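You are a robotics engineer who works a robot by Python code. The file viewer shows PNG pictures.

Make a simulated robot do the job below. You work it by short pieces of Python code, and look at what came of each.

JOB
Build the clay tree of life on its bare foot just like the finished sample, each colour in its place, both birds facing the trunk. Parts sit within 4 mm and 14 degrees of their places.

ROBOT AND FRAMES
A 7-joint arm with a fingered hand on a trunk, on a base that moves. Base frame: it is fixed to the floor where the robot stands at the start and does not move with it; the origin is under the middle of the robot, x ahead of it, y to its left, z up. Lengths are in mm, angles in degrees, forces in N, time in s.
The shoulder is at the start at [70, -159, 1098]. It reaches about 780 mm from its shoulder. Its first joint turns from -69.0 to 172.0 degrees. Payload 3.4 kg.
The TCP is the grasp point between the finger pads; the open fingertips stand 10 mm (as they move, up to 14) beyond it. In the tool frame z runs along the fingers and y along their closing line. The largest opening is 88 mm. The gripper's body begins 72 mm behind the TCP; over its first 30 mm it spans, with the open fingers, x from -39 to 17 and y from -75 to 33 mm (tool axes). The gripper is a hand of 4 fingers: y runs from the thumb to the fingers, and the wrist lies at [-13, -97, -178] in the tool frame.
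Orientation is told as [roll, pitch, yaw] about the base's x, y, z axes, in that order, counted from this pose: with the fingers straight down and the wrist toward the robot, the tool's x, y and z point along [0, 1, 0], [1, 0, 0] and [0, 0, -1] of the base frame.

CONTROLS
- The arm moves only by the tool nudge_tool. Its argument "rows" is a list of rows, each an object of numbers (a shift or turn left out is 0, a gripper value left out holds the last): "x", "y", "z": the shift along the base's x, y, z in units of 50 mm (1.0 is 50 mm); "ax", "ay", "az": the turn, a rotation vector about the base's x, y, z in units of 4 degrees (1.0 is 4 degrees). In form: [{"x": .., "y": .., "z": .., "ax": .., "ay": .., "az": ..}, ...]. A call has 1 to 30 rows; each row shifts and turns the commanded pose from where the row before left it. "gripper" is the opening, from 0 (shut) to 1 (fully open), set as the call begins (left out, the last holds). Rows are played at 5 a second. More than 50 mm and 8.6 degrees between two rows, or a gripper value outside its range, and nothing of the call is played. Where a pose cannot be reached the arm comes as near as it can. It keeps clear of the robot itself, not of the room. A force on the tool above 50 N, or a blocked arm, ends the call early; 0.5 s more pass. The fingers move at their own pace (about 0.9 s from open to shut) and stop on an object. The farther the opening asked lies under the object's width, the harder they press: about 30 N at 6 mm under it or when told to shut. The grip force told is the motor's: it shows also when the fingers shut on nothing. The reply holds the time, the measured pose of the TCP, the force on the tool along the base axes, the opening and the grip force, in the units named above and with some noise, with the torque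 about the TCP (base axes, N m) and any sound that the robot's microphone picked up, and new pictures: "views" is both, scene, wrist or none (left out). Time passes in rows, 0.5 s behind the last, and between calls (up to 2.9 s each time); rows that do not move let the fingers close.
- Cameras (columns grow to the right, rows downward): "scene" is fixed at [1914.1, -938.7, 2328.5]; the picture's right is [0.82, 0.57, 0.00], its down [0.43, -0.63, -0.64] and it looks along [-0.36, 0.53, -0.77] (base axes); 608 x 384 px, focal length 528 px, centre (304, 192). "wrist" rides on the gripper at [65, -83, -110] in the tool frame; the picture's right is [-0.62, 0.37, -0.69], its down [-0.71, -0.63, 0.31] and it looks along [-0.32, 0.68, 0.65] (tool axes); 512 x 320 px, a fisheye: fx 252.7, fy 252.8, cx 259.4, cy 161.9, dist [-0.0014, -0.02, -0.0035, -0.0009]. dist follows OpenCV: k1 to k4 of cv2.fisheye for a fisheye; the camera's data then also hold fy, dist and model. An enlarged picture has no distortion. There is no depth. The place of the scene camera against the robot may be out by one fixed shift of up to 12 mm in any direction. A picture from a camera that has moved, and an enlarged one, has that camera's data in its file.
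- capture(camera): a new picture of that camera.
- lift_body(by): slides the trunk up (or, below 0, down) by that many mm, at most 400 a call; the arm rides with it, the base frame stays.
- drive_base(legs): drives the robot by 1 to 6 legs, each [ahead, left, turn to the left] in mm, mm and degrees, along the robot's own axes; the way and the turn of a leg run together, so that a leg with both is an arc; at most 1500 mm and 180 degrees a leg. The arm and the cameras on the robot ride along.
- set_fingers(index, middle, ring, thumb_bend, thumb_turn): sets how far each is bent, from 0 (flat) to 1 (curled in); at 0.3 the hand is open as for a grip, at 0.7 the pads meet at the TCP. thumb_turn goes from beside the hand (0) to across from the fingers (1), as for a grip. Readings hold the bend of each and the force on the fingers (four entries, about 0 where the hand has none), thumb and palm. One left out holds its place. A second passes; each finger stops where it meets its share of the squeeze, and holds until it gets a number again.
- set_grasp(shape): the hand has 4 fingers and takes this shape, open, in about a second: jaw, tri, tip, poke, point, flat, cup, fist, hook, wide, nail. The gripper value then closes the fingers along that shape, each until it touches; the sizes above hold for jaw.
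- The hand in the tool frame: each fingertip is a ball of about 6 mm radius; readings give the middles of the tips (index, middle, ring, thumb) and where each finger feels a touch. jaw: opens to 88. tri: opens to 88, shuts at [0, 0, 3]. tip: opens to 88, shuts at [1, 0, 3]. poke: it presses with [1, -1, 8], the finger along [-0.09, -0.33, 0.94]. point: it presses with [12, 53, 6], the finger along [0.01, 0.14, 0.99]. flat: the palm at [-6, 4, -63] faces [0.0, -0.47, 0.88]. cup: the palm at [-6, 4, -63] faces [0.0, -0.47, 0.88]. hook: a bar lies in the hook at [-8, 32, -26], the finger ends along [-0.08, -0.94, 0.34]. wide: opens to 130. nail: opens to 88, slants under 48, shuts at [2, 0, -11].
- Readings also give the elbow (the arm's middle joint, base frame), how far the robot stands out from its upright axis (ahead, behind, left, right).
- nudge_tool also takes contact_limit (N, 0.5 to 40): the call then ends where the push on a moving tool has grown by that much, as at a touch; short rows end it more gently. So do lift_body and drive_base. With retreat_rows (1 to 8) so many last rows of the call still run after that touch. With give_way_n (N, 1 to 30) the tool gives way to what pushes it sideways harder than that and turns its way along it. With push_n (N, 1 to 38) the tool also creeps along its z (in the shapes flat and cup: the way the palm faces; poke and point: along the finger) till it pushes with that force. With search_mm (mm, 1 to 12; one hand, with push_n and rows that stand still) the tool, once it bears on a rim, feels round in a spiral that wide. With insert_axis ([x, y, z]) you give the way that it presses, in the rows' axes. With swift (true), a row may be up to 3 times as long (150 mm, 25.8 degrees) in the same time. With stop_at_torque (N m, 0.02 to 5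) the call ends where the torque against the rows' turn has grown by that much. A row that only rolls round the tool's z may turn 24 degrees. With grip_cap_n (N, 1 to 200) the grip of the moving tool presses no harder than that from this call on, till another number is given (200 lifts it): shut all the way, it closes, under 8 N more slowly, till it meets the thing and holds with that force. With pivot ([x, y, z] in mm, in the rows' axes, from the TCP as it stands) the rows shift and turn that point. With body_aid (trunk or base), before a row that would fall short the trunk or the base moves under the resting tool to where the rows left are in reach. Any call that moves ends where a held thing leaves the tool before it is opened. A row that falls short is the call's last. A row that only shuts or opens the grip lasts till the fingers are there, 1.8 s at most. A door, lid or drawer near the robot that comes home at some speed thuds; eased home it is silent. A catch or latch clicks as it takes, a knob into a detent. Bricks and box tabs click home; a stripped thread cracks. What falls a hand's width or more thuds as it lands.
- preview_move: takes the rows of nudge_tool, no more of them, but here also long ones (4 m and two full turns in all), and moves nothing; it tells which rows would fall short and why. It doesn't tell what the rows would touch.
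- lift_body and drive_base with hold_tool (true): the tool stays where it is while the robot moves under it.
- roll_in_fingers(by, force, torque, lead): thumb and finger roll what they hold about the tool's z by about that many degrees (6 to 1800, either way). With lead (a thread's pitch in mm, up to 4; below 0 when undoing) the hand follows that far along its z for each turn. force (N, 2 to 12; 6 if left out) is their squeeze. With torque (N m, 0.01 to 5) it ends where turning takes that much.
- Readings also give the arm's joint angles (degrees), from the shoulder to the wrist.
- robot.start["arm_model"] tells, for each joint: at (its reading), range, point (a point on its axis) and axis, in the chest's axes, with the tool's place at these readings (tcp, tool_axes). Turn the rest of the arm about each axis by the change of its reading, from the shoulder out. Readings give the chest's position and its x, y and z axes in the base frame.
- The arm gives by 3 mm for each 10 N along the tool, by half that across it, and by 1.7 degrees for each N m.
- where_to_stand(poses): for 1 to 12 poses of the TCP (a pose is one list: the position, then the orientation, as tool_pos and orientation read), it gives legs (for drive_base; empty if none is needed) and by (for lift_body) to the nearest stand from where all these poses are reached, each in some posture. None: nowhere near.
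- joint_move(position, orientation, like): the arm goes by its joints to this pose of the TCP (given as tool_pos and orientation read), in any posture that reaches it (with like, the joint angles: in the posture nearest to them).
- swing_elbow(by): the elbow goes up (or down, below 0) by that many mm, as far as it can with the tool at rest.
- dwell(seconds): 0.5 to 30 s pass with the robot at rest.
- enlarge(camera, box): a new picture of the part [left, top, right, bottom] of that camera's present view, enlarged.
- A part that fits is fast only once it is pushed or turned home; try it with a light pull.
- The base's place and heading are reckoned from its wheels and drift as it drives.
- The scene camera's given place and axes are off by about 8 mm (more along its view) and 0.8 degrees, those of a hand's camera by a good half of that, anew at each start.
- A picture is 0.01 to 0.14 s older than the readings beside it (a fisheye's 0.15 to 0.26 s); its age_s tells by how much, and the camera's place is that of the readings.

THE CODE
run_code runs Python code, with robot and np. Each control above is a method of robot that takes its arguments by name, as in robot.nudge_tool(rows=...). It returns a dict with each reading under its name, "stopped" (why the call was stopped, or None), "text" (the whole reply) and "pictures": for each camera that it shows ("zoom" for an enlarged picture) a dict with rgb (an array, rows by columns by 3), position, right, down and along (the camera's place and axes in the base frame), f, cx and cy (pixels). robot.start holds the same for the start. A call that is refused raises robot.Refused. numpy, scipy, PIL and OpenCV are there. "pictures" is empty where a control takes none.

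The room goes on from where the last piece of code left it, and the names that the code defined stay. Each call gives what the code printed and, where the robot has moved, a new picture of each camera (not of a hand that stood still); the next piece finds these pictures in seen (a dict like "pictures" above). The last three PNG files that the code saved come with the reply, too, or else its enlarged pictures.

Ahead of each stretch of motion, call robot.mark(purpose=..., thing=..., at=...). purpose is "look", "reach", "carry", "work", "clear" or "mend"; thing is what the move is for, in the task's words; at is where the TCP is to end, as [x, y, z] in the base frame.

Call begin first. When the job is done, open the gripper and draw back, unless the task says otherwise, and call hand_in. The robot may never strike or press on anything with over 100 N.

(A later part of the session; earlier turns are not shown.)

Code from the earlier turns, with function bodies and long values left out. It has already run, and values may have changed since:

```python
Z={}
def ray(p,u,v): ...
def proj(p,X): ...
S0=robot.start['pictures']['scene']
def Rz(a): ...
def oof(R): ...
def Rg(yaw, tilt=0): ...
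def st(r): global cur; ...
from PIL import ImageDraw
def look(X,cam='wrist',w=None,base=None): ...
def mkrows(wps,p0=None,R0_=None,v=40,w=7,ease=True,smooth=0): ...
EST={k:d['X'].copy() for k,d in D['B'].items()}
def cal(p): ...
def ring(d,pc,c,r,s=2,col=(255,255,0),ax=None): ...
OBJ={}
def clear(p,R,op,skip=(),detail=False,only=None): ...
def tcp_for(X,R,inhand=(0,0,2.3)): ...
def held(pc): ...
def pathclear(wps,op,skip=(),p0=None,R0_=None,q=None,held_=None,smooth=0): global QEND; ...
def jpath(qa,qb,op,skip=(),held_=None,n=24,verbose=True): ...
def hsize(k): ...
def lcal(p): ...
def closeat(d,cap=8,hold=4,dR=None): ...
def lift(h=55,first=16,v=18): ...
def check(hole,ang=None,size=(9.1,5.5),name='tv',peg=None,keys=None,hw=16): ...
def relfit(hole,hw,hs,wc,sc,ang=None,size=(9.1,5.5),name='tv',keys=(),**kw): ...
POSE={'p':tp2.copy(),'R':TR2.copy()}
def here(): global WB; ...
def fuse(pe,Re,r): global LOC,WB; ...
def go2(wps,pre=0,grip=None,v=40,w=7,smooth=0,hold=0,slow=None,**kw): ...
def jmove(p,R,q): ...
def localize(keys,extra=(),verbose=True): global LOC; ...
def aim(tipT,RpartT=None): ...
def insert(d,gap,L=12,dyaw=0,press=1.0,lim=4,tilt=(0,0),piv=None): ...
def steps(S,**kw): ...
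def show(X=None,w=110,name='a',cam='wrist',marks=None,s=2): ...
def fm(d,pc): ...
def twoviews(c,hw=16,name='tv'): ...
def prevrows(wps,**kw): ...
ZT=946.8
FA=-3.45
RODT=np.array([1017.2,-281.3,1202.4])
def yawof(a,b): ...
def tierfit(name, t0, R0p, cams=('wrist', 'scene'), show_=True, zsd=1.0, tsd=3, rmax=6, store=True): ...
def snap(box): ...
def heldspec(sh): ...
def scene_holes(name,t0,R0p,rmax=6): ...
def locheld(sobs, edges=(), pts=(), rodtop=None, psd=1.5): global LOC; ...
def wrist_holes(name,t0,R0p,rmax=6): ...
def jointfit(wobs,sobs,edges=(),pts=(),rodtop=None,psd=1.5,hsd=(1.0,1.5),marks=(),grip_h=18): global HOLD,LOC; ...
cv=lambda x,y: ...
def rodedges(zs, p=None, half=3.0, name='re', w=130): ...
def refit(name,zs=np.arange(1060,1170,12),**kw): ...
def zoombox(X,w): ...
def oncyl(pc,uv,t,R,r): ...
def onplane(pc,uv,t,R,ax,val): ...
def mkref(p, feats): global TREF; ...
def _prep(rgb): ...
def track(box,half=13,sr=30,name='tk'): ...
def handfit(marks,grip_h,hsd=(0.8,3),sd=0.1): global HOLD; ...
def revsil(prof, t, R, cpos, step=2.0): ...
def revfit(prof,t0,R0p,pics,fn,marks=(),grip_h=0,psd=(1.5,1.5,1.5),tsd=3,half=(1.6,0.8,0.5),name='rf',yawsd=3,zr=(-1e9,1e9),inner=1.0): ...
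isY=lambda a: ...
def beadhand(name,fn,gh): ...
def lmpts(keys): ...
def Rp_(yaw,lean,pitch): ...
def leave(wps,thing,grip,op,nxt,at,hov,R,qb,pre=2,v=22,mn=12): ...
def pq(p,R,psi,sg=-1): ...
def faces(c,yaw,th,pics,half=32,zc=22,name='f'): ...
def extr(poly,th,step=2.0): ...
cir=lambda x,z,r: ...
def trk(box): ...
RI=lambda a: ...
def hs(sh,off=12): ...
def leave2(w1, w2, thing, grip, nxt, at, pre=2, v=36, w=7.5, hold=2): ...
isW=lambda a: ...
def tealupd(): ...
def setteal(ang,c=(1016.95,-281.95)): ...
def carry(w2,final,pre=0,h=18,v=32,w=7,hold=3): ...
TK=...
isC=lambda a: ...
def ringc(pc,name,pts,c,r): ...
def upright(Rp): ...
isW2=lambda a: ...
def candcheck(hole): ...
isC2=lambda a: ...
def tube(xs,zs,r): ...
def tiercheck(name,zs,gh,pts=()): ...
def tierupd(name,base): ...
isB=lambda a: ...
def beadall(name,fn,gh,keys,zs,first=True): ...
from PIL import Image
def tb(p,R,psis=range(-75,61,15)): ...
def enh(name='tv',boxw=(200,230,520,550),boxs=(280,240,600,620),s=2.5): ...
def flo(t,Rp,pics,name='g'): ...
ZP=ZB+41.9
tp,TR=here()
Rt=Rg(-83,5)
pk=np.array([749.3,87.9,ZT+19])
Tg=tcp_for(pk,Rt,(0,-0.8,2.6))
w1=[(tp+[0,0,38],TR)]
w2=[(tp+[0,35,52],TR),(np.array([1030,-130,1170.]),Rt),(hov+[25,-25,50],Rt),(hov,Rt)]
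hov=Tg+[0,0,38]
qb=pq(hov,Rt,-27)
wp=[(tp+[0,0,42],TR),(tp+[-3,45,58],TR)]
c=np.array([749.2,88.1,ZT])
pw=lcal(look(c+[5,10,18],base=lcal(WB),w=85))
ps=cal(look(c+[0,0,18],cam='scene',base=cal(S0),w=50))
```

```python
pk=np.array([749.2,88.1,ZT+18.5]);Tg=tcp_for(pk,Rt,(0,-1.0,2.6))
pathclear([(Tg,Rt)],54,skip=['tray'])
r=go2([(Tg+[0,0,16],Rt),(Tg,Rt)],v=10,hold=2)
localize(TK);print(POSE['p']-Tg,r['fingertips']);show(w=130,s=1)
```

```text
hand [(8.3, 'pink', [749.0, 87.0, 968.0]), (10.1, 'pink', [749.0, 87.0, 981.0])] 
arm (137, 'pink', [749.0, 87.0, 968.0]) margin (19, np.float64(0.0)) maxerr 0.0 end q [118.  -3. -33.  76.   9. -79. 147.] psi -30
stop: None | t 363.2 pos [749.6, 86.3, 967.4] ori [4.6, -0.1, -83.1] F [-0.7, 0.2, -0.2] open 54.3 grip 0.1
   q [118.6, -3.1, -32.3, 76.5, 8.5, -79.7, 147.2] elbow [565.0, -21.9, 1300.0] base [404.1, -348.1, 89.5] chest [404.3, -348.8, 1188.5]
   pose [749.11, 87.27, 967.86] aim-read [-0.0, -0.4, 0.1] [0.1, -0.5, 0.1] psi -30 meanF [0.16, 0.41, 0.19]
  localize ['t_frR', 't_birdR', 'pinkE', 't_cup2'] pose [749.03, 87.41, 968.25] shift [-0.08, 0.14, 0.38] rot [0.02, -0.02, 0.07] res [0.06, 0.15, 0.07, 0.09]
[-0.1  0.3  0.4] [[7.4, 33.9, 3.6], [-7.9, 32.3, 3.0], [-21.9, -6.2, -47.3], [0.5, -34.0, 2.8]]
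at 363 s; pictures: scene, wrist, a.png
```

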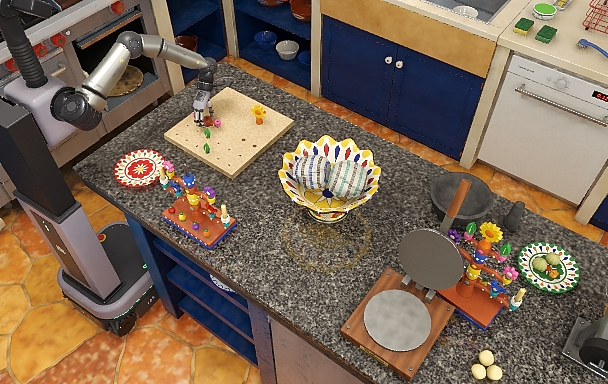

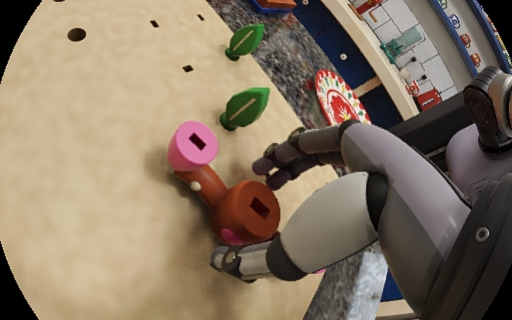

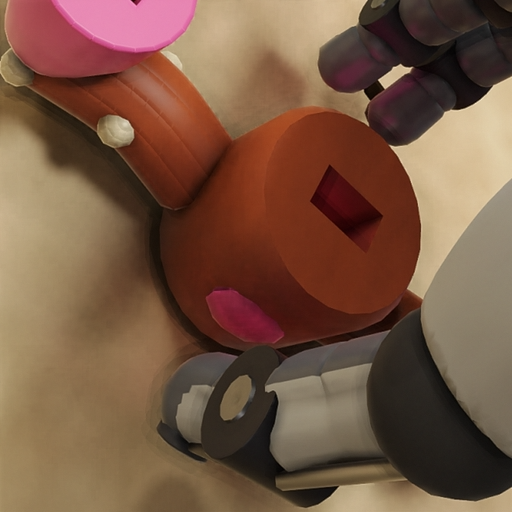

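```python
r=closeat((0.1,-0.2,-0.3),cap=15,hold=5)
for k in('pinkW','pinkH','pinkE'):
    if k in TK:TK.remove(k)
localize(TK);print(r['touch'],r['opening'])
t,Rp=tierfit('pink',np.array([749.2,88.1,ZT]),Rz(6.8),zsd=0.5,tsd=1.0)
BOX=zoombox(t+Rp@[22,0,22],150);p=snap(BOX);Z['pref']=p
im=Image.fromarray(p['rgb']).resize((1024,1024),Image.LANCZOS);d=ImageDraw.Draw(im)
for loc in([0,0,30],[49.9,0,34]):
    hx,hy=(6.4,3.9) if loc[0]==0 else (4.4,2.6)
    for sx in(-1,1):
        for sy in(-1,1):
            u,v=(proj(lcal(p),t+Rp@(np.array(loc)+[sx*hx,sy*hy,0]))+.5)*2-.5;d.ellipse([u-3,v-3,u+3,v+3],outline=(0,255,255))
ring(d,lcal(p),t+Rp[:,2]*30,16,ax=Rp[:,2]);ring(d,lcal(p),t,16,ax=Rp[:,2]);im.save('a.png')
```

```text
stop: None | t 365.8 pos [749.2, 85.5, 967.0] ori [4.5, -0.1, -83.1] F [0.2, -0.5, 0.3] open 25.1 grip 14.5
   q [118.7, -3.2, -32.3, 76.8, 8.5, -79.6, 147.2] elbow [566.2, -21.9, 1302.0] base [404.1, -348.1, 89.5] chest [404.3, -348.9, 1188.5]
   pose [748.89, 86.85, 967.45] aim-read [0.5, 0.8, 1.1] [0.0, 0.0, -0.0] psi -30 meanF [-0.1, -0.55, -0.18]
[8.2, 8.2, 0.0, 0.1, 14.9, 0.1] [[7.2, 17.9, 3.8], [-6.6, 18.5, 2.2], [-21.0, -5.2, -53.3], [-0.7, -22.6, 3.1]]
  localize ['t_frR', 't_birdR', 't_cup2'] pose [749.04, 86.36, 967.7] shift [0.15, -0.5, 0.24] rot [-0.04, 0.02, 0.07] res [0.05, 0.08, 0.06]
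[[7.0, 15.2, 3.7], [-6.1, 14.6, 2.5], None, [1.4, -19.7, 3.1]] 25.1
tier pink [749.63, 87.24, 946.76] rpy [0.03, 0.17, 6.29] delta [0.43, -0.86, -0.04, 0.01, 0.17, -0.51] sd [0.39, 0.87, 0.44, 0.99, 0.58, 0.69]
    [('pinkEw', 0.06), ('pinkEs', 0.24)] [('pinkEw', np.float64(-0.5)), ('pinkEs', np.float64(-0.9))]
at 366 s; pictures: scene, wrist, m.png, a.png
```

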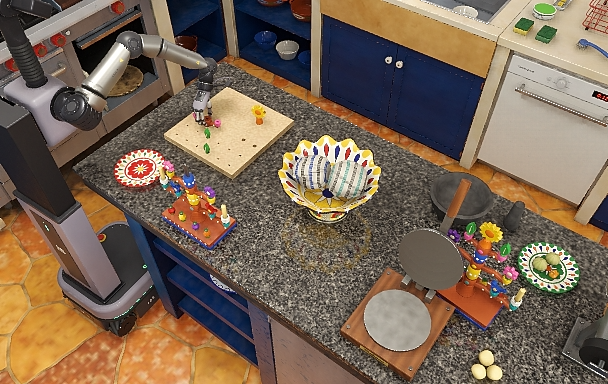

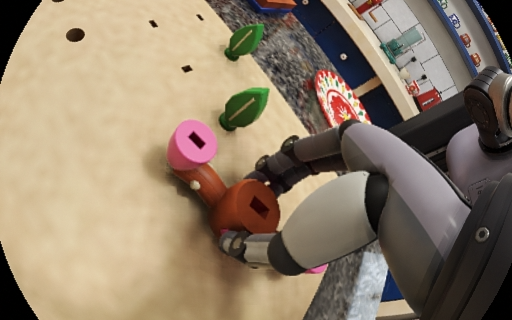

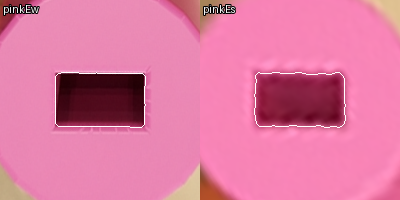

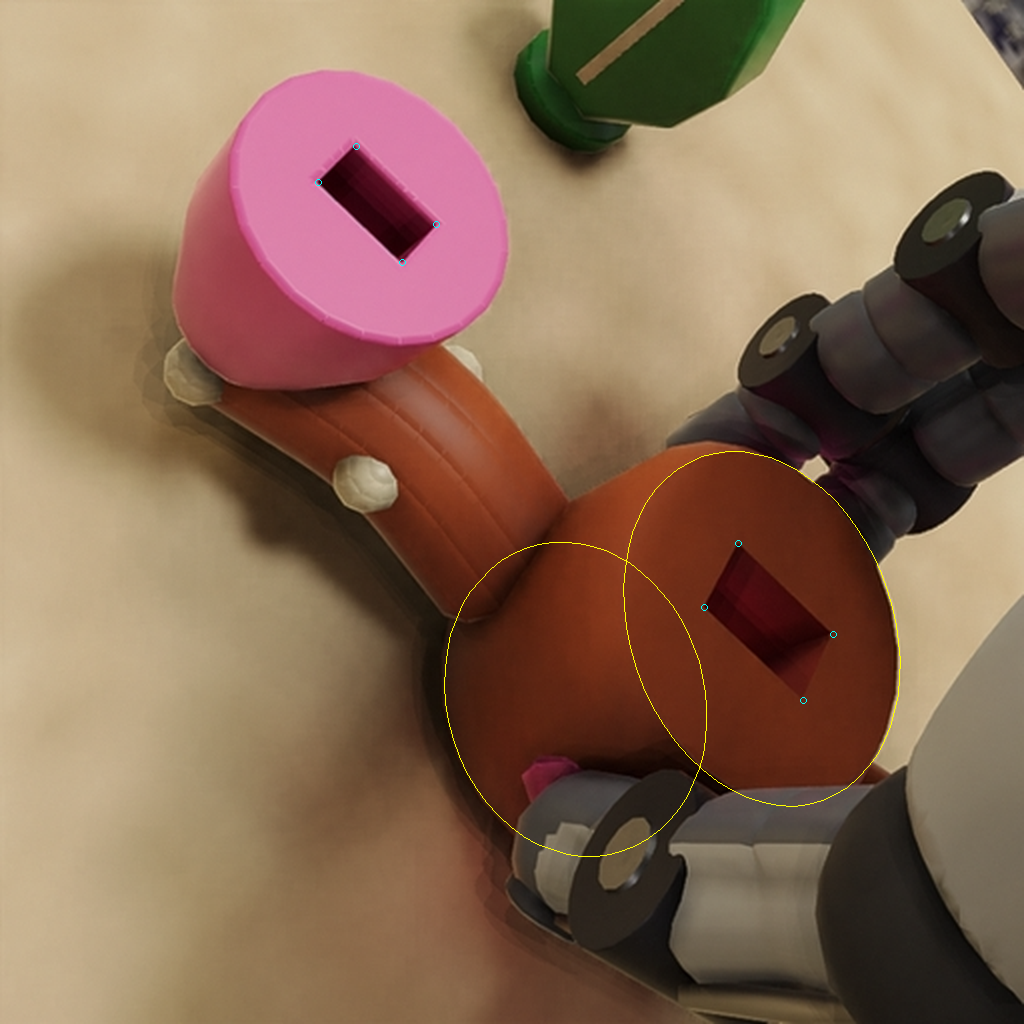

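```python
pc=lcal(p);feats=[]
def onplane(uv,t,Rp,axis,val):
    o,d=ray(pc,*uv);ol=Rp.T@(o-t);dl=Rp.T@d;return ol+dl*(val-ol[axis])/dl[axis]
for k,(u,v),ax_,val in[('h1',(739,544),2,30),('h2',(705,607),2,30),('h3',(833,634),2,30),('e1',(356,147),2,34),('e2',(319,183),2,34),('e3',(402,262),2,34),('e4',(436,225),2,34),('d1',(365,484),1,7.5),('d2',(470,618),1,7.0)]:
    uv=((u+.5)/2-.5,(v+.5)/2-.5);loc=onplane(uv,t,Rp,ax_,val);feats.append((k,uv,loc));print(k,loc.round(1).tolist())
mkref(p,feats)
tp,TR=here();Th,Rh=aim(RODT+[0,0,15],Rz(FA));print(Th,oof(Rh))
w2=[(tp+[6,-4,70],TR),(np.array([900,-110,1215.]),Rh),(Th+[-18,22,16],Rh)]
H=heldspec('pink')
pathclear([(tp+[0,0,18],TR)]+w2+[(Th,Rh)],36,skip=['pink','tray'],held_=H)
prevrows([(tp+[0,0,18],TR)]+w2+[(Th,Rh),(Th-[0,0,66],Rh)],v=30,smooth=1)
print(len(mkrows(w2,p0=tp+[0,0,18],R0_=TR,v=28,smooth=1)[0]))
```

```text
h1 [6.4, -3.9, 30.0]
h2 [6.4, 3.8, 30.0]
h3 [-6.4, -3.9, 30.0]
e1 [54.3, -2.6, 34.0]
e2 [54.3, 2.6, 34.0]
e3 [45.6, 2.6, 34.0]
e4 [45.5, -2.6, 34.0]
d1 [33.5, 7.5, 14.1]
d2 [17.0, 7.0, 8.2]
[1016.4 -282.1 1238.3] [  4.7  -0.2 -92.9]
hand [(28.0, 'leaf1', [749.0, 86.0, 982.0]), (31.2, 'foot', [1016.0, -282.0, 1238.0])] 
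arm (174, 'sun', [749.0, 86.0, 982.0]) margin (15, np.float64(0.0)) maxerr 0.0 end q [155.  24. -90.  72. -13. -83.  96.] psi -28
held [(15.7, 'foot', [1016.0, -282.0, 1238.0]), (20.3, 'foot', [1009.0, -273.0, 1245.0])]
23 rows: every row is in reach
21
at 366 s; pictures: scene, wrist
```

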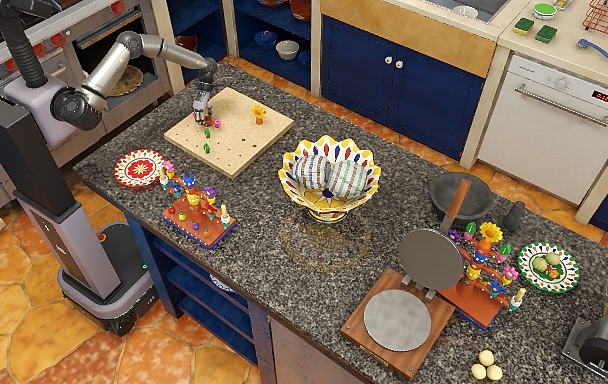

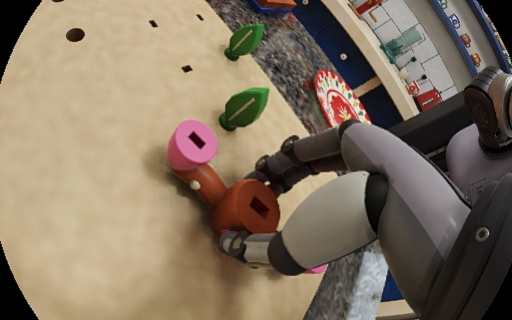

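```python
robot.mark(purpose='carry',thing='pink tier',at=(Th-[0,0,64]).round(1).tolist())
r=carry(w2,(Th,Rh),h=18,v=33)
pts=lmpts([])
t,Rp=tiercheck('pink',[1165,1170,1175,1180,1185],18.5)
show(RODT+[0,0,10],w=150,name='a',s=2)
```

```text
stop: None | t 372.4 pos [1016.1, -282.7, 1236.8] ori [4.8, -0.4, -92.4] F [0.3, -0.2, -0.7] open 24.6 grip 14.9
   q [154.6, 22.6, -91.2, 72.8, -11.8, -81.8, 94.4] elbow [695.3, -176.7, 1411.1] base [404.1, -348.1, 89.5] chest [404.1, -348.1, 1186.8]
   pose [1016.28, -281.84, 1237.81] aim-read [0.3, -0.5, 1.2] [0.2, 0.0, -0.5] psi -29 meanF [0.21, 0.13, -1.0]
[[7.7, 17.9, 3.7], [-8.1, 17.7, 3.2], [-21.3, -3.5, -54.7], [1.1, -24.6, 3.2]] [8.8, 6.0, 0.0, 0.0, 14.8, 0.0]
  track [('h1', -5.0, -1.0, 0.95), ('h2', -5.5, -2.3, 0.94), ('h3', -5.9, 0.1, 0.97), ('e1', 1.2, -10.2, 1.0), ('e2', 1.5, -10.9, 0.99), ('e3', 0.3, -10.4, 0.99), ('e4', -0.0, -9.8, 1.0), ('d1', -4.7, -8.6, 0.8), ('d2', 'lost', 0.6)]
  rod edges 0.8 [(-1, 1165, 0.8), (-1, 1170, 0.8), (-1, 1175, 0.85), (-1, 1185, 0.9), (1, 1165, 0.8), (1, 1170, 0.75), (1, 1175, 0.75), (1, 1180, 0.75), (1, 1185, 0.75)]
  joint ['pinkH', 'pinkHe', 'pinkHe', 'pinkE'] ['pinkH', 'pinkE'] shift [2.0, 1.3, 0.72] rot [0.02, 0.07, -0.0] in hand [1.25, 0.62, -0.32, 0.52, -0.5, -2.25] 
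  res [0.9, 0.7, -0.1, 0.5, 0.8, -0.2, 1.3, 0.6, -0.1, 0.4, 0.3, 0.1, -0.4, -1.3, 0.2, -1.2, -1.2, 0.1, -0.7, 0.1, 0.0, 0.5, -0.1, 0.1, -0.5, -0.8, -0.2, -1.0, 0.1, -0.2, 0.0, 0.9, 0.1, 0.3, -0.0, 0.1, -0.3, -0.8, -0.3, -0.0, 0.2, 0.2, 0.6, 0.6, 0.4, 0.2, 0.6, 0.4, 0.4, 0.4, 0.4]
  part [1020.49, -279.16, 1217.27] [0.29, -0.45, -5.29] rodtop-part [-3.29, -2.14, -14.87]
at 372 s; pictures: scene, wrist, b.png, a.png
```

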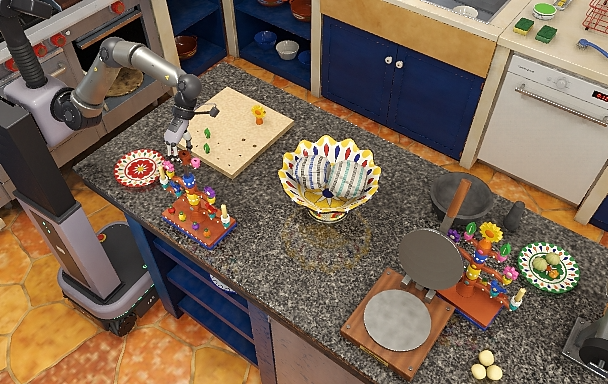

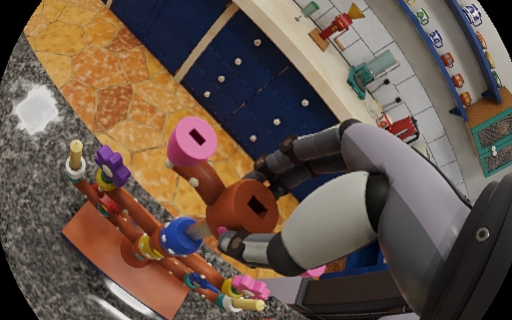

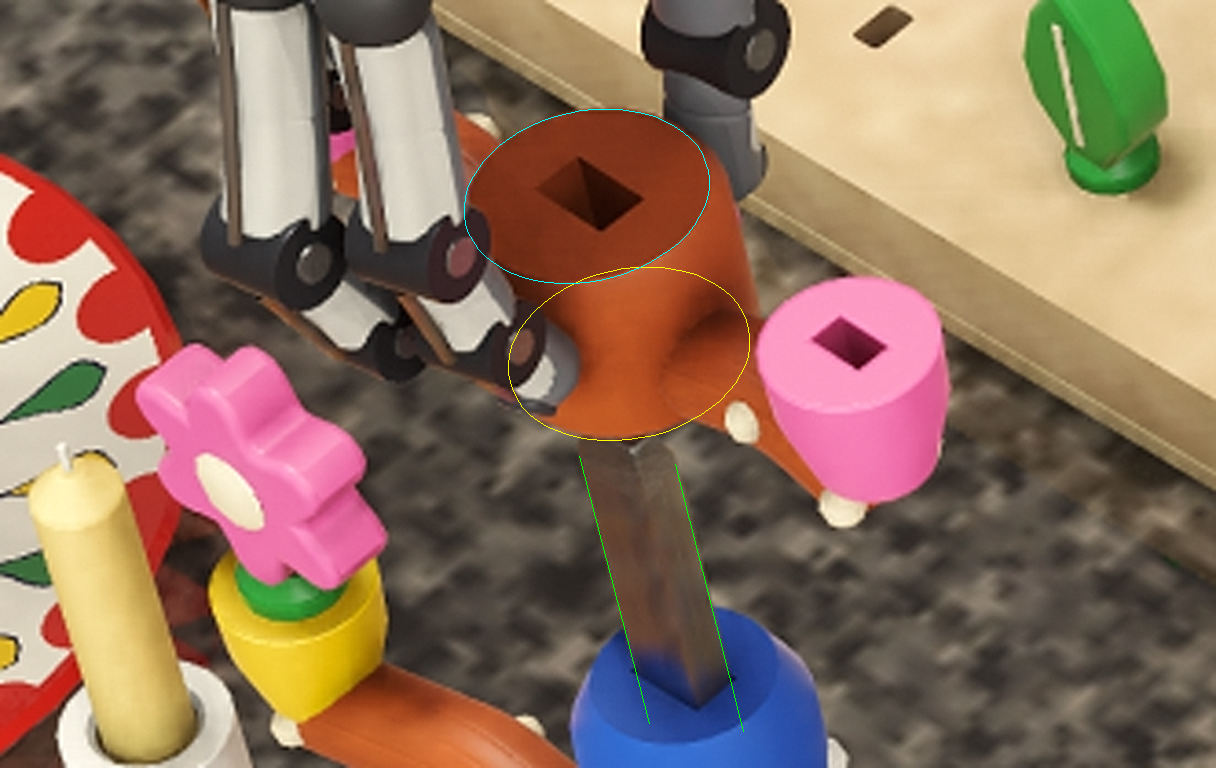

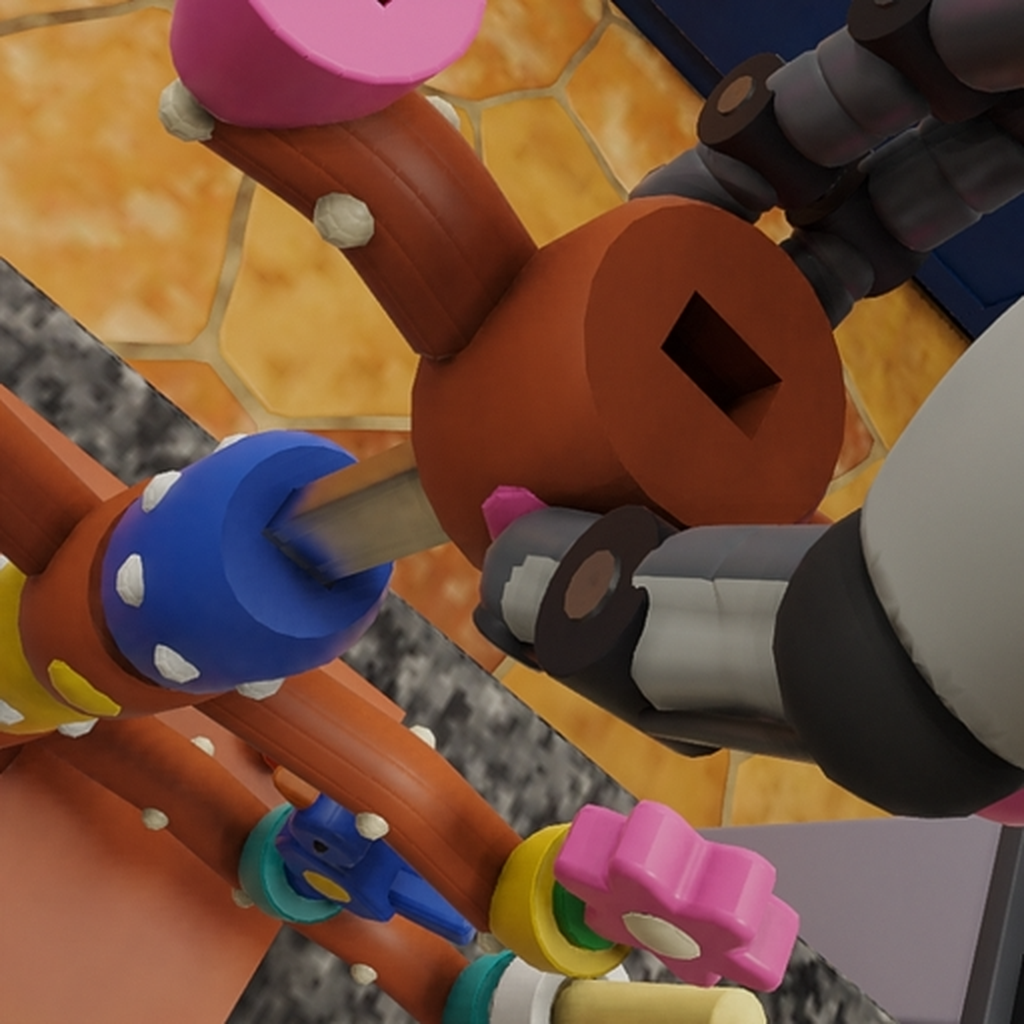

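```python
Th,Rh=aim(RODT+[0,0,3.5],Rz(FA));print(Th-here()[0])
r=go2([(Th,Rh)],v=5,hold=3)
t,Rp=tiercheck('pink',[1162,1166,1170,1174],18.5)
```

```text
[ -3.1  -2.1 -11.3]
stop: None | t 373.8 pos [1013.9, -284.2, 1226.3] ori [4.6, -0.5, -90.7] F [-0.2, 0.1, -1.0] open 24.6 grip 15.2
   q [154.6, 21.5, -90.7, 76.7, -12.0, -78.3, 94.0] elbow [689.5, -176.4, 1414.8] base [404.1, -348.1, 89.5] chest [404.1, -348.2, 1186.8]
   pose [1014.7, -283.36, 1226.68] aim-read [1.1, 1.6, 1.1] [-0.2, 0.4, 0.0] psi -29 meanF [0.24, 0.12, -0.88]
  track [('h1', -3.4, 1.2, 0.94), ('h2', -4.1, -0.1, 0.94), ('h3', -4.1, 2.8, 0.97), ('e1', 4.3, -8.1, 0.99), ('e2', 4.7, -9.0, 1.0), ('e3', 2.9, -8.5, 0.99), ('e4', 2.6, -8.1, 0.99), ('d1', -1.8, -7.2, 0.78), ('d2', 'lost', 0.62)]
  rod edges -0.95 [(-1, 1162, -1.0), (-1, 1166, -1.0), (-1, 1170, -1.0), (-1, 1174, -0.9), (1, 1162, -0.95), (1, 1166, -0.9), (1, 1170, -0.95), (1, 1174, -0.95)]
  joint ['pinkH', 'pinkHe', 'pinkHe', 'pinkE'] ['pinkH', 'pinkE'] shift [0.0, 1.56, -0.59] rot [-0.05, 0.09, -0.03] in hand [-0.59, 0.06, -0.05, -0.0, 0.26, -0.54] 
  res [0.7, 0.7, -0.1, 0.4, 1.3, -0.3, 1.0, 0.0, 0.0, 0.2, 0.1, 0.1, -0.1, -1.1, 0.1, -0.9, -1.3, 0.2, -0.9, -0.0, 0.0, 0.5, -0.1, 0.1, -0.5, -1.0, -0.3, -0.8, -0.1, -0.2, 0.2, 1.2, 0.1, -0.0, 0.2, -0.0, -0.3, -0.8, -0.3, -0.1, 0.5, 0.4, 0.5, 0.5, 0.6, 0.2, 0.4, 0.6, 0.3, 0.3]
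  part [1016.14, -280.3, 1204.76] [0.18, -0.05, -4.09] rodtop-part [1.06, -1.0, -2.36]
at 374 s; pictures: scene, wrist, b.png
```

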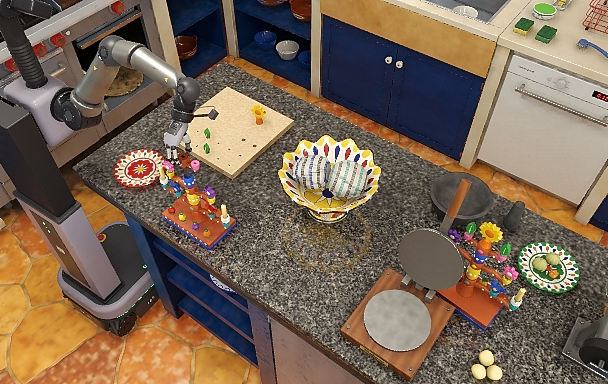

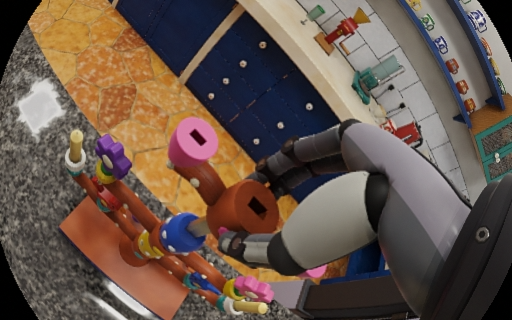

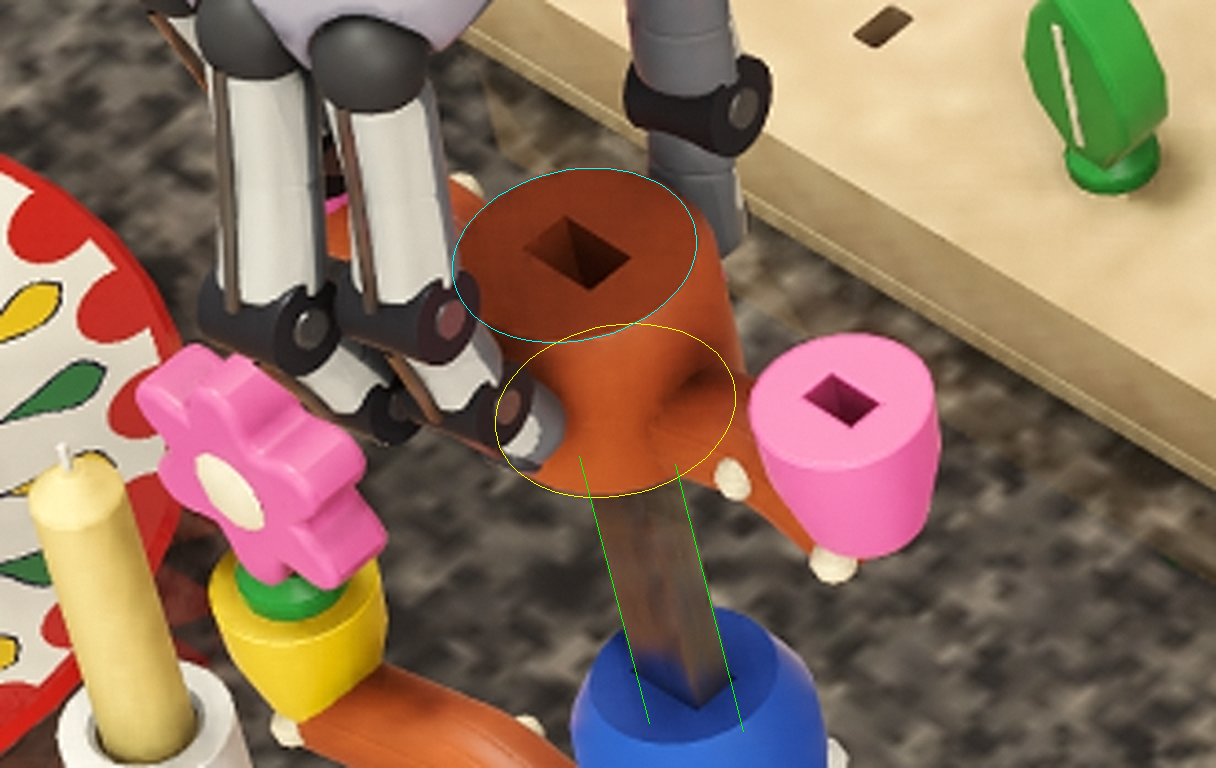

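```python
r=insert((0.85,-0.8),2.4,L=RODT[2]-ZP,dyaw=0.5,press=0.8,lim=4)
print(r['finger forces'],held(lcal(WB))[0])
p=look(np.array([1017,-282,1165.]),cam='scene',base=cal(S0),w=55);Image.fromarray(p['rgb']).resize((1216,768),Image.LANCZOS).save('a.png')
```

```text
stop: None | t 378.6 pos [1015.0, -286.6, 1173.0] ori [4.6, -0.4, -90.2] F [0.9, 0.2, 0.4] open 24.6 grip 14.9
   q [151.9, 22.7, -88.4, 84.2, -10.7, -69.7, 97.1] elbow [699.3, -164.1, 1406.5] base [404.1, -348.1, 89.6] chest [404.2, -348.1, 1186.8]
   pose [1015.16, -283.76, 1173.38] aim-read [0.9, 2.6, 0.5] [-0.2, 0.1, -0.1] psi -30 meanF [1.11, 0.11, 0.1]
   moved [0.5, -2.0, -52.7] of [0.8, -0.8, -52.5]
[9.0, 6.9, 0.0, 0.1, 15.0, 0.0] [1016.6 -282.2 1152.1]
at 379 s; pictures: scene, wrist, a.png
```

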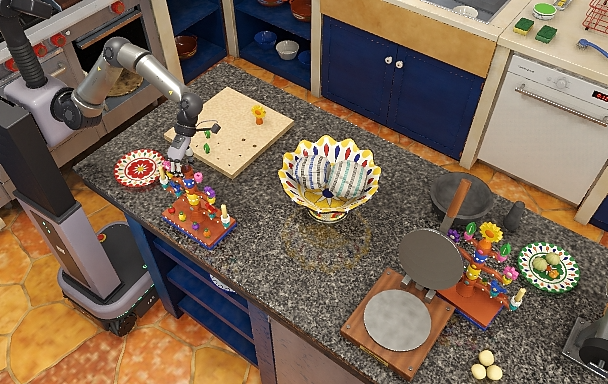

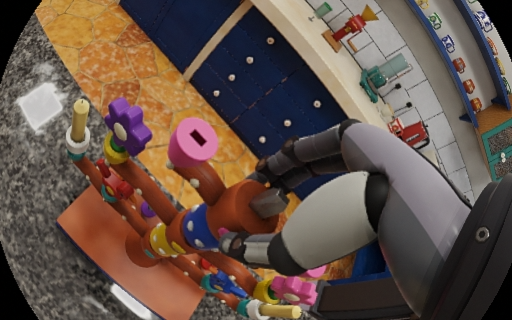

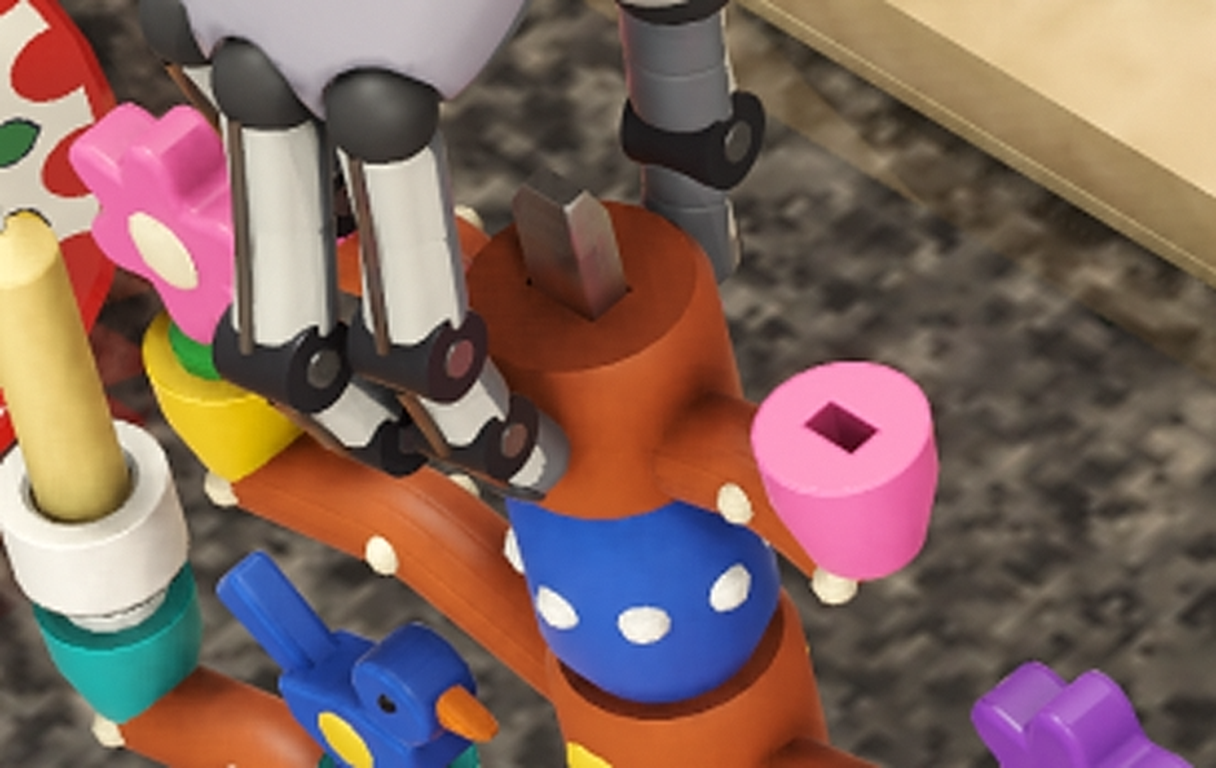

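```python
OBJ['pink']=('pink',np.array([1017.1,-281.4,ZP]),FA)
so=scene_holes('pink',np.array([1017.1,-281.4,ZP]),Rz(FA));print([o[0] for o in so])
for k,loc,(o,d) in so:
    X=np.array([1017.1,-281.4,ZP])+Rz(FA)@loc;E=X-o;print(k,(-(E-d*(E@d))).round(2))
for i,n in enumerate(('leaf1','leaf2')):
    c=np.array(OBJ[n][1]);ps=cal(look(c+[0,0,22],cam='scene',base=cal(S0),w=40))
    faces(c,-4.1,11,[Z['leafB'][i],ps],name='f%d'%i,half=30)
pW=np.array([1017.1,-281.4,ZP+34])-Rz(FA)@[49.9,0,0];pE=np.array([1017.1,-281.4,ZP+34])+Rz(FA)@[49.9,0,0]
for ln in(0,8,15):
    R_=Rg(-93,ln);f=lambda X,R:max([(m,psi,q[6]) for psi,q,m in tb(X,R) if q[5]<0 and q[0]>60 and q[6]>0] or [None])
    print(ln,[(f(np.array(X)+[0,0,25],R_),clear(np.array(X)+[0,0,25],R_,29,['leaf1','leaf2','tray'])) for X in(OBJ['leaf1'][1],OBJ['leaf2'][1],pW,pE)])
```

```text
['pinkE']
pinkE [-0.1 -0.1  0. ]
0 [((27, -30, 142), (np.float64(78.3), 'sun')), ((33, -30, 135), (np.float64(128.6), 'sun')), ((34, -60, 74), (np.float64(18.2), 'pink')), ((23, -45, 85), (np.float64(18.2), 'pink'))]
8 [((22, -30, 150), (np.float64(88.6), 'sun')), ((28, -30, 143), (np.float64(131.9), 'sun')), ((36, -60, 78), (np.float64(17.6), 'pink')), ((33, -60, 82), (np.float64(17.6), 'pink'))]
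15 [((14, -30, 157), (np.float64(98.1), 'sun')), ((20, -30, 152), (np.float64(134.7), 'sun')), ((35, -75, 71), (np.float64(16.8), 'pink')), ((37, -60, 85), (np.float64(16.9), 'pink'))]
at 379 s; pictures: f0.png, f1.png
```

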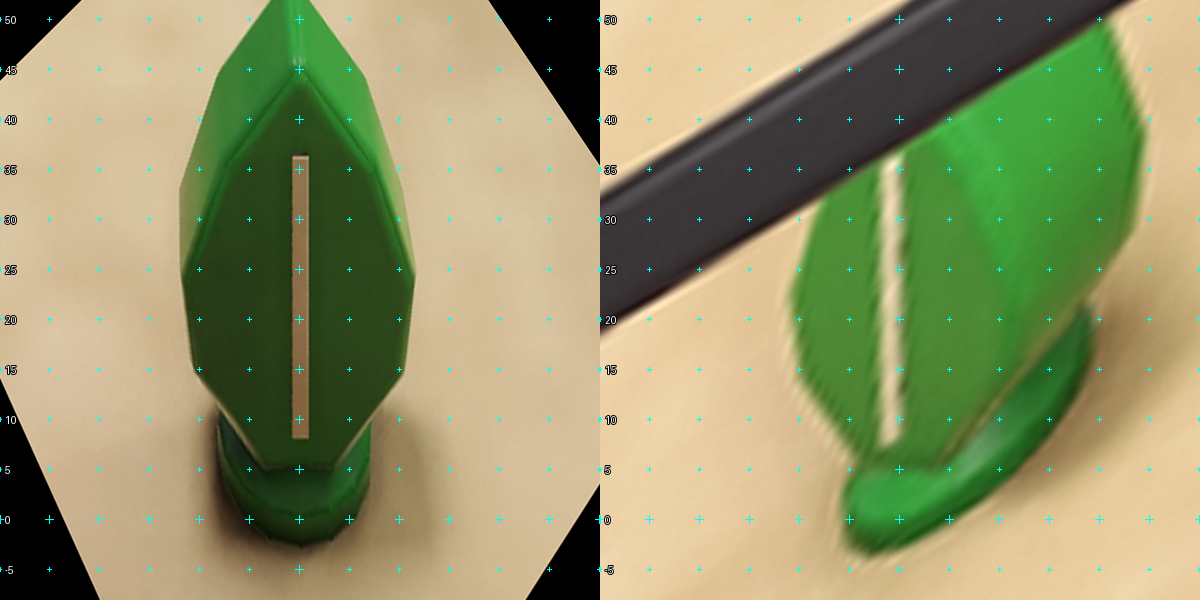

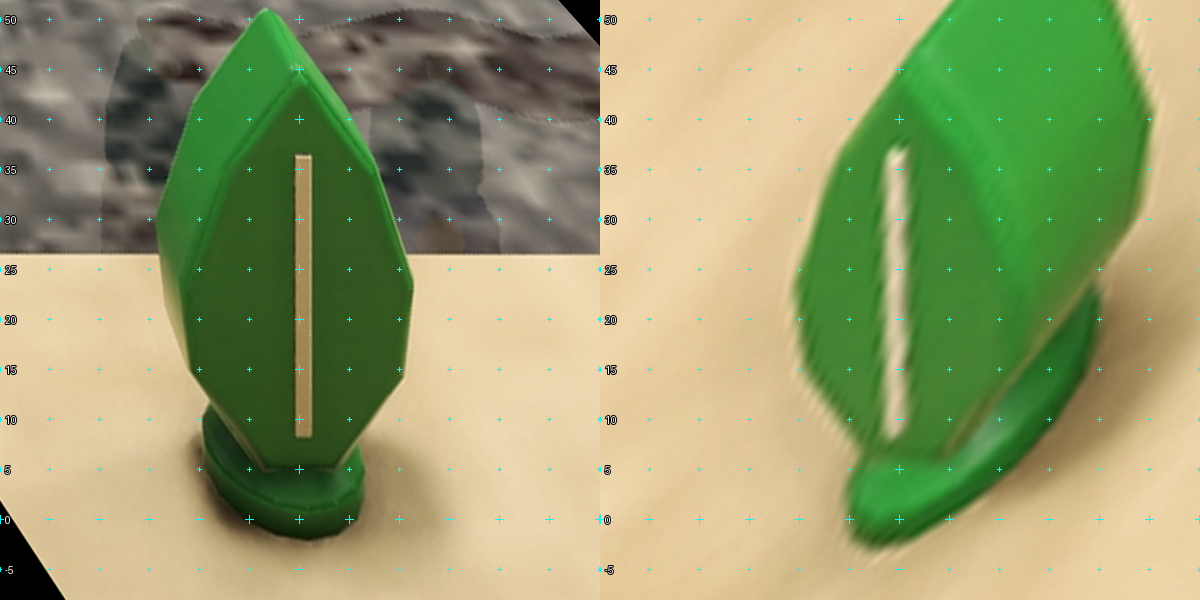

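```python
tp,TR=here()
Rl=Rg(-93,4);pk=np.array([846.9,-31.9,ZT+22.5]);Tg=tcp_for(pk,Rl,(0,-0.8,2.6));hov=Tg+[0,0,38]
w1=[(tp+[0,0,46],TR)];w2=[(tp+[-10,35,58],TR),(np.array([900,-130,1150.]),Rl),(hov+[6,-12,28],Rl),(hov,Rl)]
pathclear(w1,48);pathclear(w2,48,p0=w1[0][0],R0_=TR,q=QEND);prevrows(w1+w2+[(Tg,Rl)],v=36,smooth=1)
```

```text
hand [(5.2, 'pink', [1015.0, -284.0, 1185.0]), (9.8, 'pink', [1015.0, -284.0, 1196.0])] 
arm (135, 'foot', [1015.0, -284.0, 1185.0]) margin (18, np.float64(0.0)) maxerr 0.0 end q [152.  23. -91.  77.  -9. -77.  93.] psi -31
hand [(16.0, 'foot', [996.0, -238.0, 1224.0]), (16.1, 'foot', [1008.0, -259.0, 1228.0])] 
arm (151, 'leaf1', [847.0, -33.0, 1010.0]) margin (19, np.float64(0.0)) maxerr 0.0 end q [117.  -3. -60.  93.  23. -76. 122.] psi -51
15 rows: every row is in reach
at 379 s; pictures: scene, wrist
```

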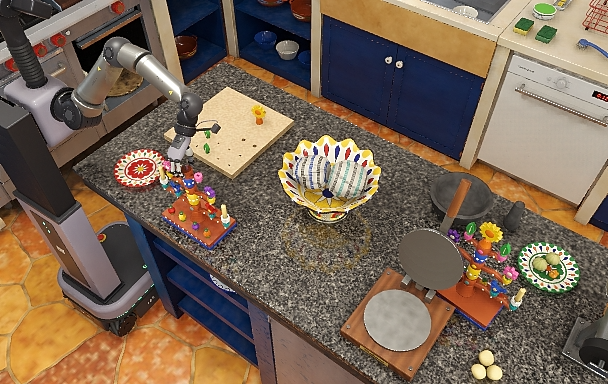

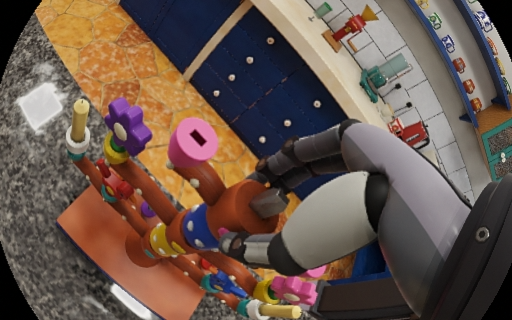

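```python
def leave3(w1,w2,thing,grip,grip2,nxt,at,pre=2,v=36,w=7.5,hold=3):
    here();rows1,p1,R1=mkrows(w1,v=16,ease=False);rows2,pe,Re=mkrows(w2,p0=p1,R0_=R1,v=v,w=w,smooth=1)
    robot.mark(purpose='clear',thing=thing,at=np.round(p1,1).tolist())
    r=st(robot.nudge_tool(rows=[dict(x=0.0)]*pre+rows1,gripper=grip))
    if r['stopped']:fuse(p1,R1,r);return r
    robot.mark(purpose='reach',thing=nxt,at=np.round(at,1).tolist())
    r=st(robot.nudge_tool(rows=rows2+[dict(x=0.0)]*hold,gripper=grip2));fuse(pe,Re,r);return r
w1=[(tp+[0,0,50],TR)];w2=[(tp+[-10,35,60],TR),(np.array([900,-130,1150.]),Rl),(hov+[6,-12,28],Rl),(hov,Rl)]
r=leave3(w1,w2,'pink tier',0.55,0.33,'leaf',Tg,v=34)
localize(TK)
c=np.array([846.9,-31.9,ZT])
pw=lcal(look(c+[0,0,24],base=lcal(WB),w=85));ps=cal(look(c+[0,0,24],cam='scene',base=cal(S0),w=40))
faces(c,-4.1,11,[pw,ps],name='f1')
tierupd('pink',np.array([1017.1,-281.4,ZP]));print(EST['pinkW'],EST['pinkE'])
p=look(np.array([1017,-282,1135.]),cam='scene',base=cal(S0),w=90);Image.fromarray(p['rgb']).save('a.png')
```

```text
stop: None | t 381.3 pos [1014.8, -285.8, 1223.2] ori [4.5, -0.4, -90.3] F [1.0, -0.6, 0.9] open 50.2 grip 0.1
   q [153.8, 21.5, -91.1, 77.0, -11.1, -77.5, 93.2] elbow [692.0, -172.3, 1413.5] base [404.1, -348.1, 89.6] chest [404.0, -348.1, 1186.8]
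stop: None | t 385.2 pos [843.7, -34.3, 1010.2] ori [3.7, 0.1, -92.7] F [0.2, 1.0, -0.1] open 30.7 grip 0.0
   q [123.2, -0.5, -54.1, 94.2, 16.0, -73.5, 127.3] elbow [586.2, -38.6, 1326.9] base [404.1, -348.1, 89.6] chest [403.4, -348.9, 1188.2]
   pose [845.57, -33.2, 1009.91] aim-read [2.5, 1.1, -0.0] [-0.1, -0.3, -0.3] psi -43 meanF [0.29, 0.2, 0.21]
  localize ['t_frR', 't_frO', 't_frY', 't_birdR', 't_cup2', 't_flV'] pose [844.87, -33.04, 1010.67] shift [-0.7, 0.16, 0.76] rot [-0.14, 0.07, 0.09] res [0.1, 0.03, 0.1, 0.06, 0.03, 0.05]
pink [ 0.   0.1  0.1 -3.4  0. ] 0.2 2
[ 967.3 -278.4 1187.1] [1066.9 -284.3 1187.1]
at 385 s; pictures: scene, wrist, f1.png, a.png
```

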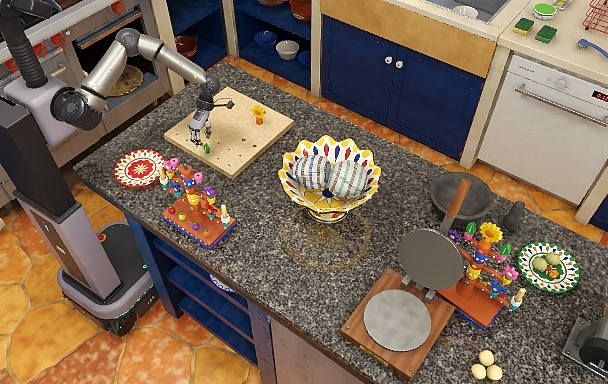

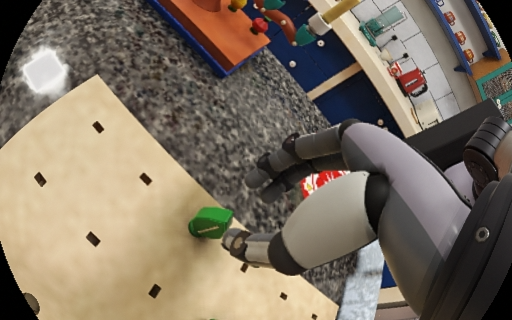

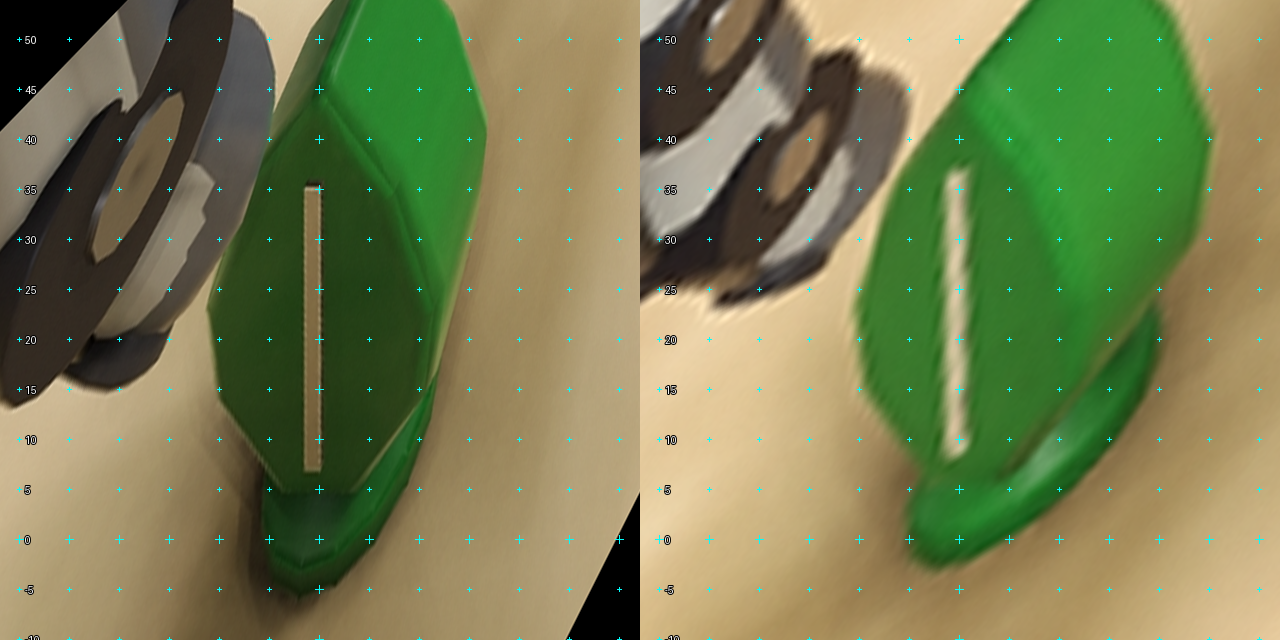

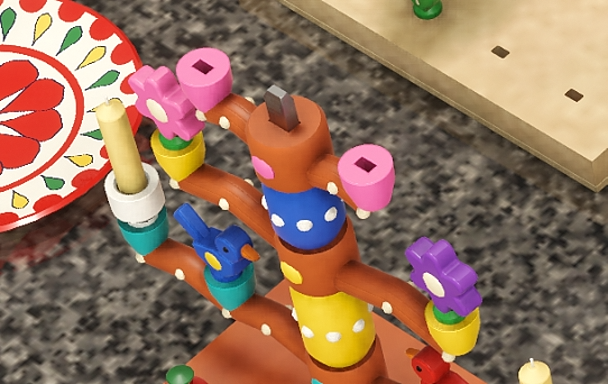

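```python
r=go2([(Tg+[0,0,14],Rl),(Tg,Rl)],v=10,hold=2)
localize(TK);print(POSE['p']-Tg,r['fingertips']);show(w=120,s=1)
```

```text
stop: None | t 386.7 pos [847.3, -34.2, 972.1] ori [4.2, 0.1, -93.2] F [0.2, 0.2, -0.5] open 30.7 grip 0.1
   q [118.3, 1.4, -51.8, 93.0, 18.2, -69.8, 129.3] elbow [593.6, -25.6, 1303.6] base [404.1, -348.1, 89.5] chest [403.5, -348.9, 1188.2]
   pose [847.2, -32.66, 971.92] aim-read [-1.2, -0.1, -0.0] [0.0, 0.2, 0.2] psi -44 meanF [-0.05, 0.24, -0.24]
  localize ['t_frR', 't_frO', 't_frY', 't_birdR', 't_cup2', 't_flV'] pose [848.15, -32.58, 972.32] shift [0.95, 0.08, 0.4] rot [-0.08, 0.01, 0.1] res [0.1, 0.06, 0.04, 0.05, 0.05, 0.06]
[1.5 0.1 0.4] [[6.9, 19.5, 2.8], [-8.2, 20.1, 3.0], [-21.6, -6.0, -45.8], [-0.5, -20.9, 1.4]]
at 387 s; pictures: scene, wrist, a.png
```

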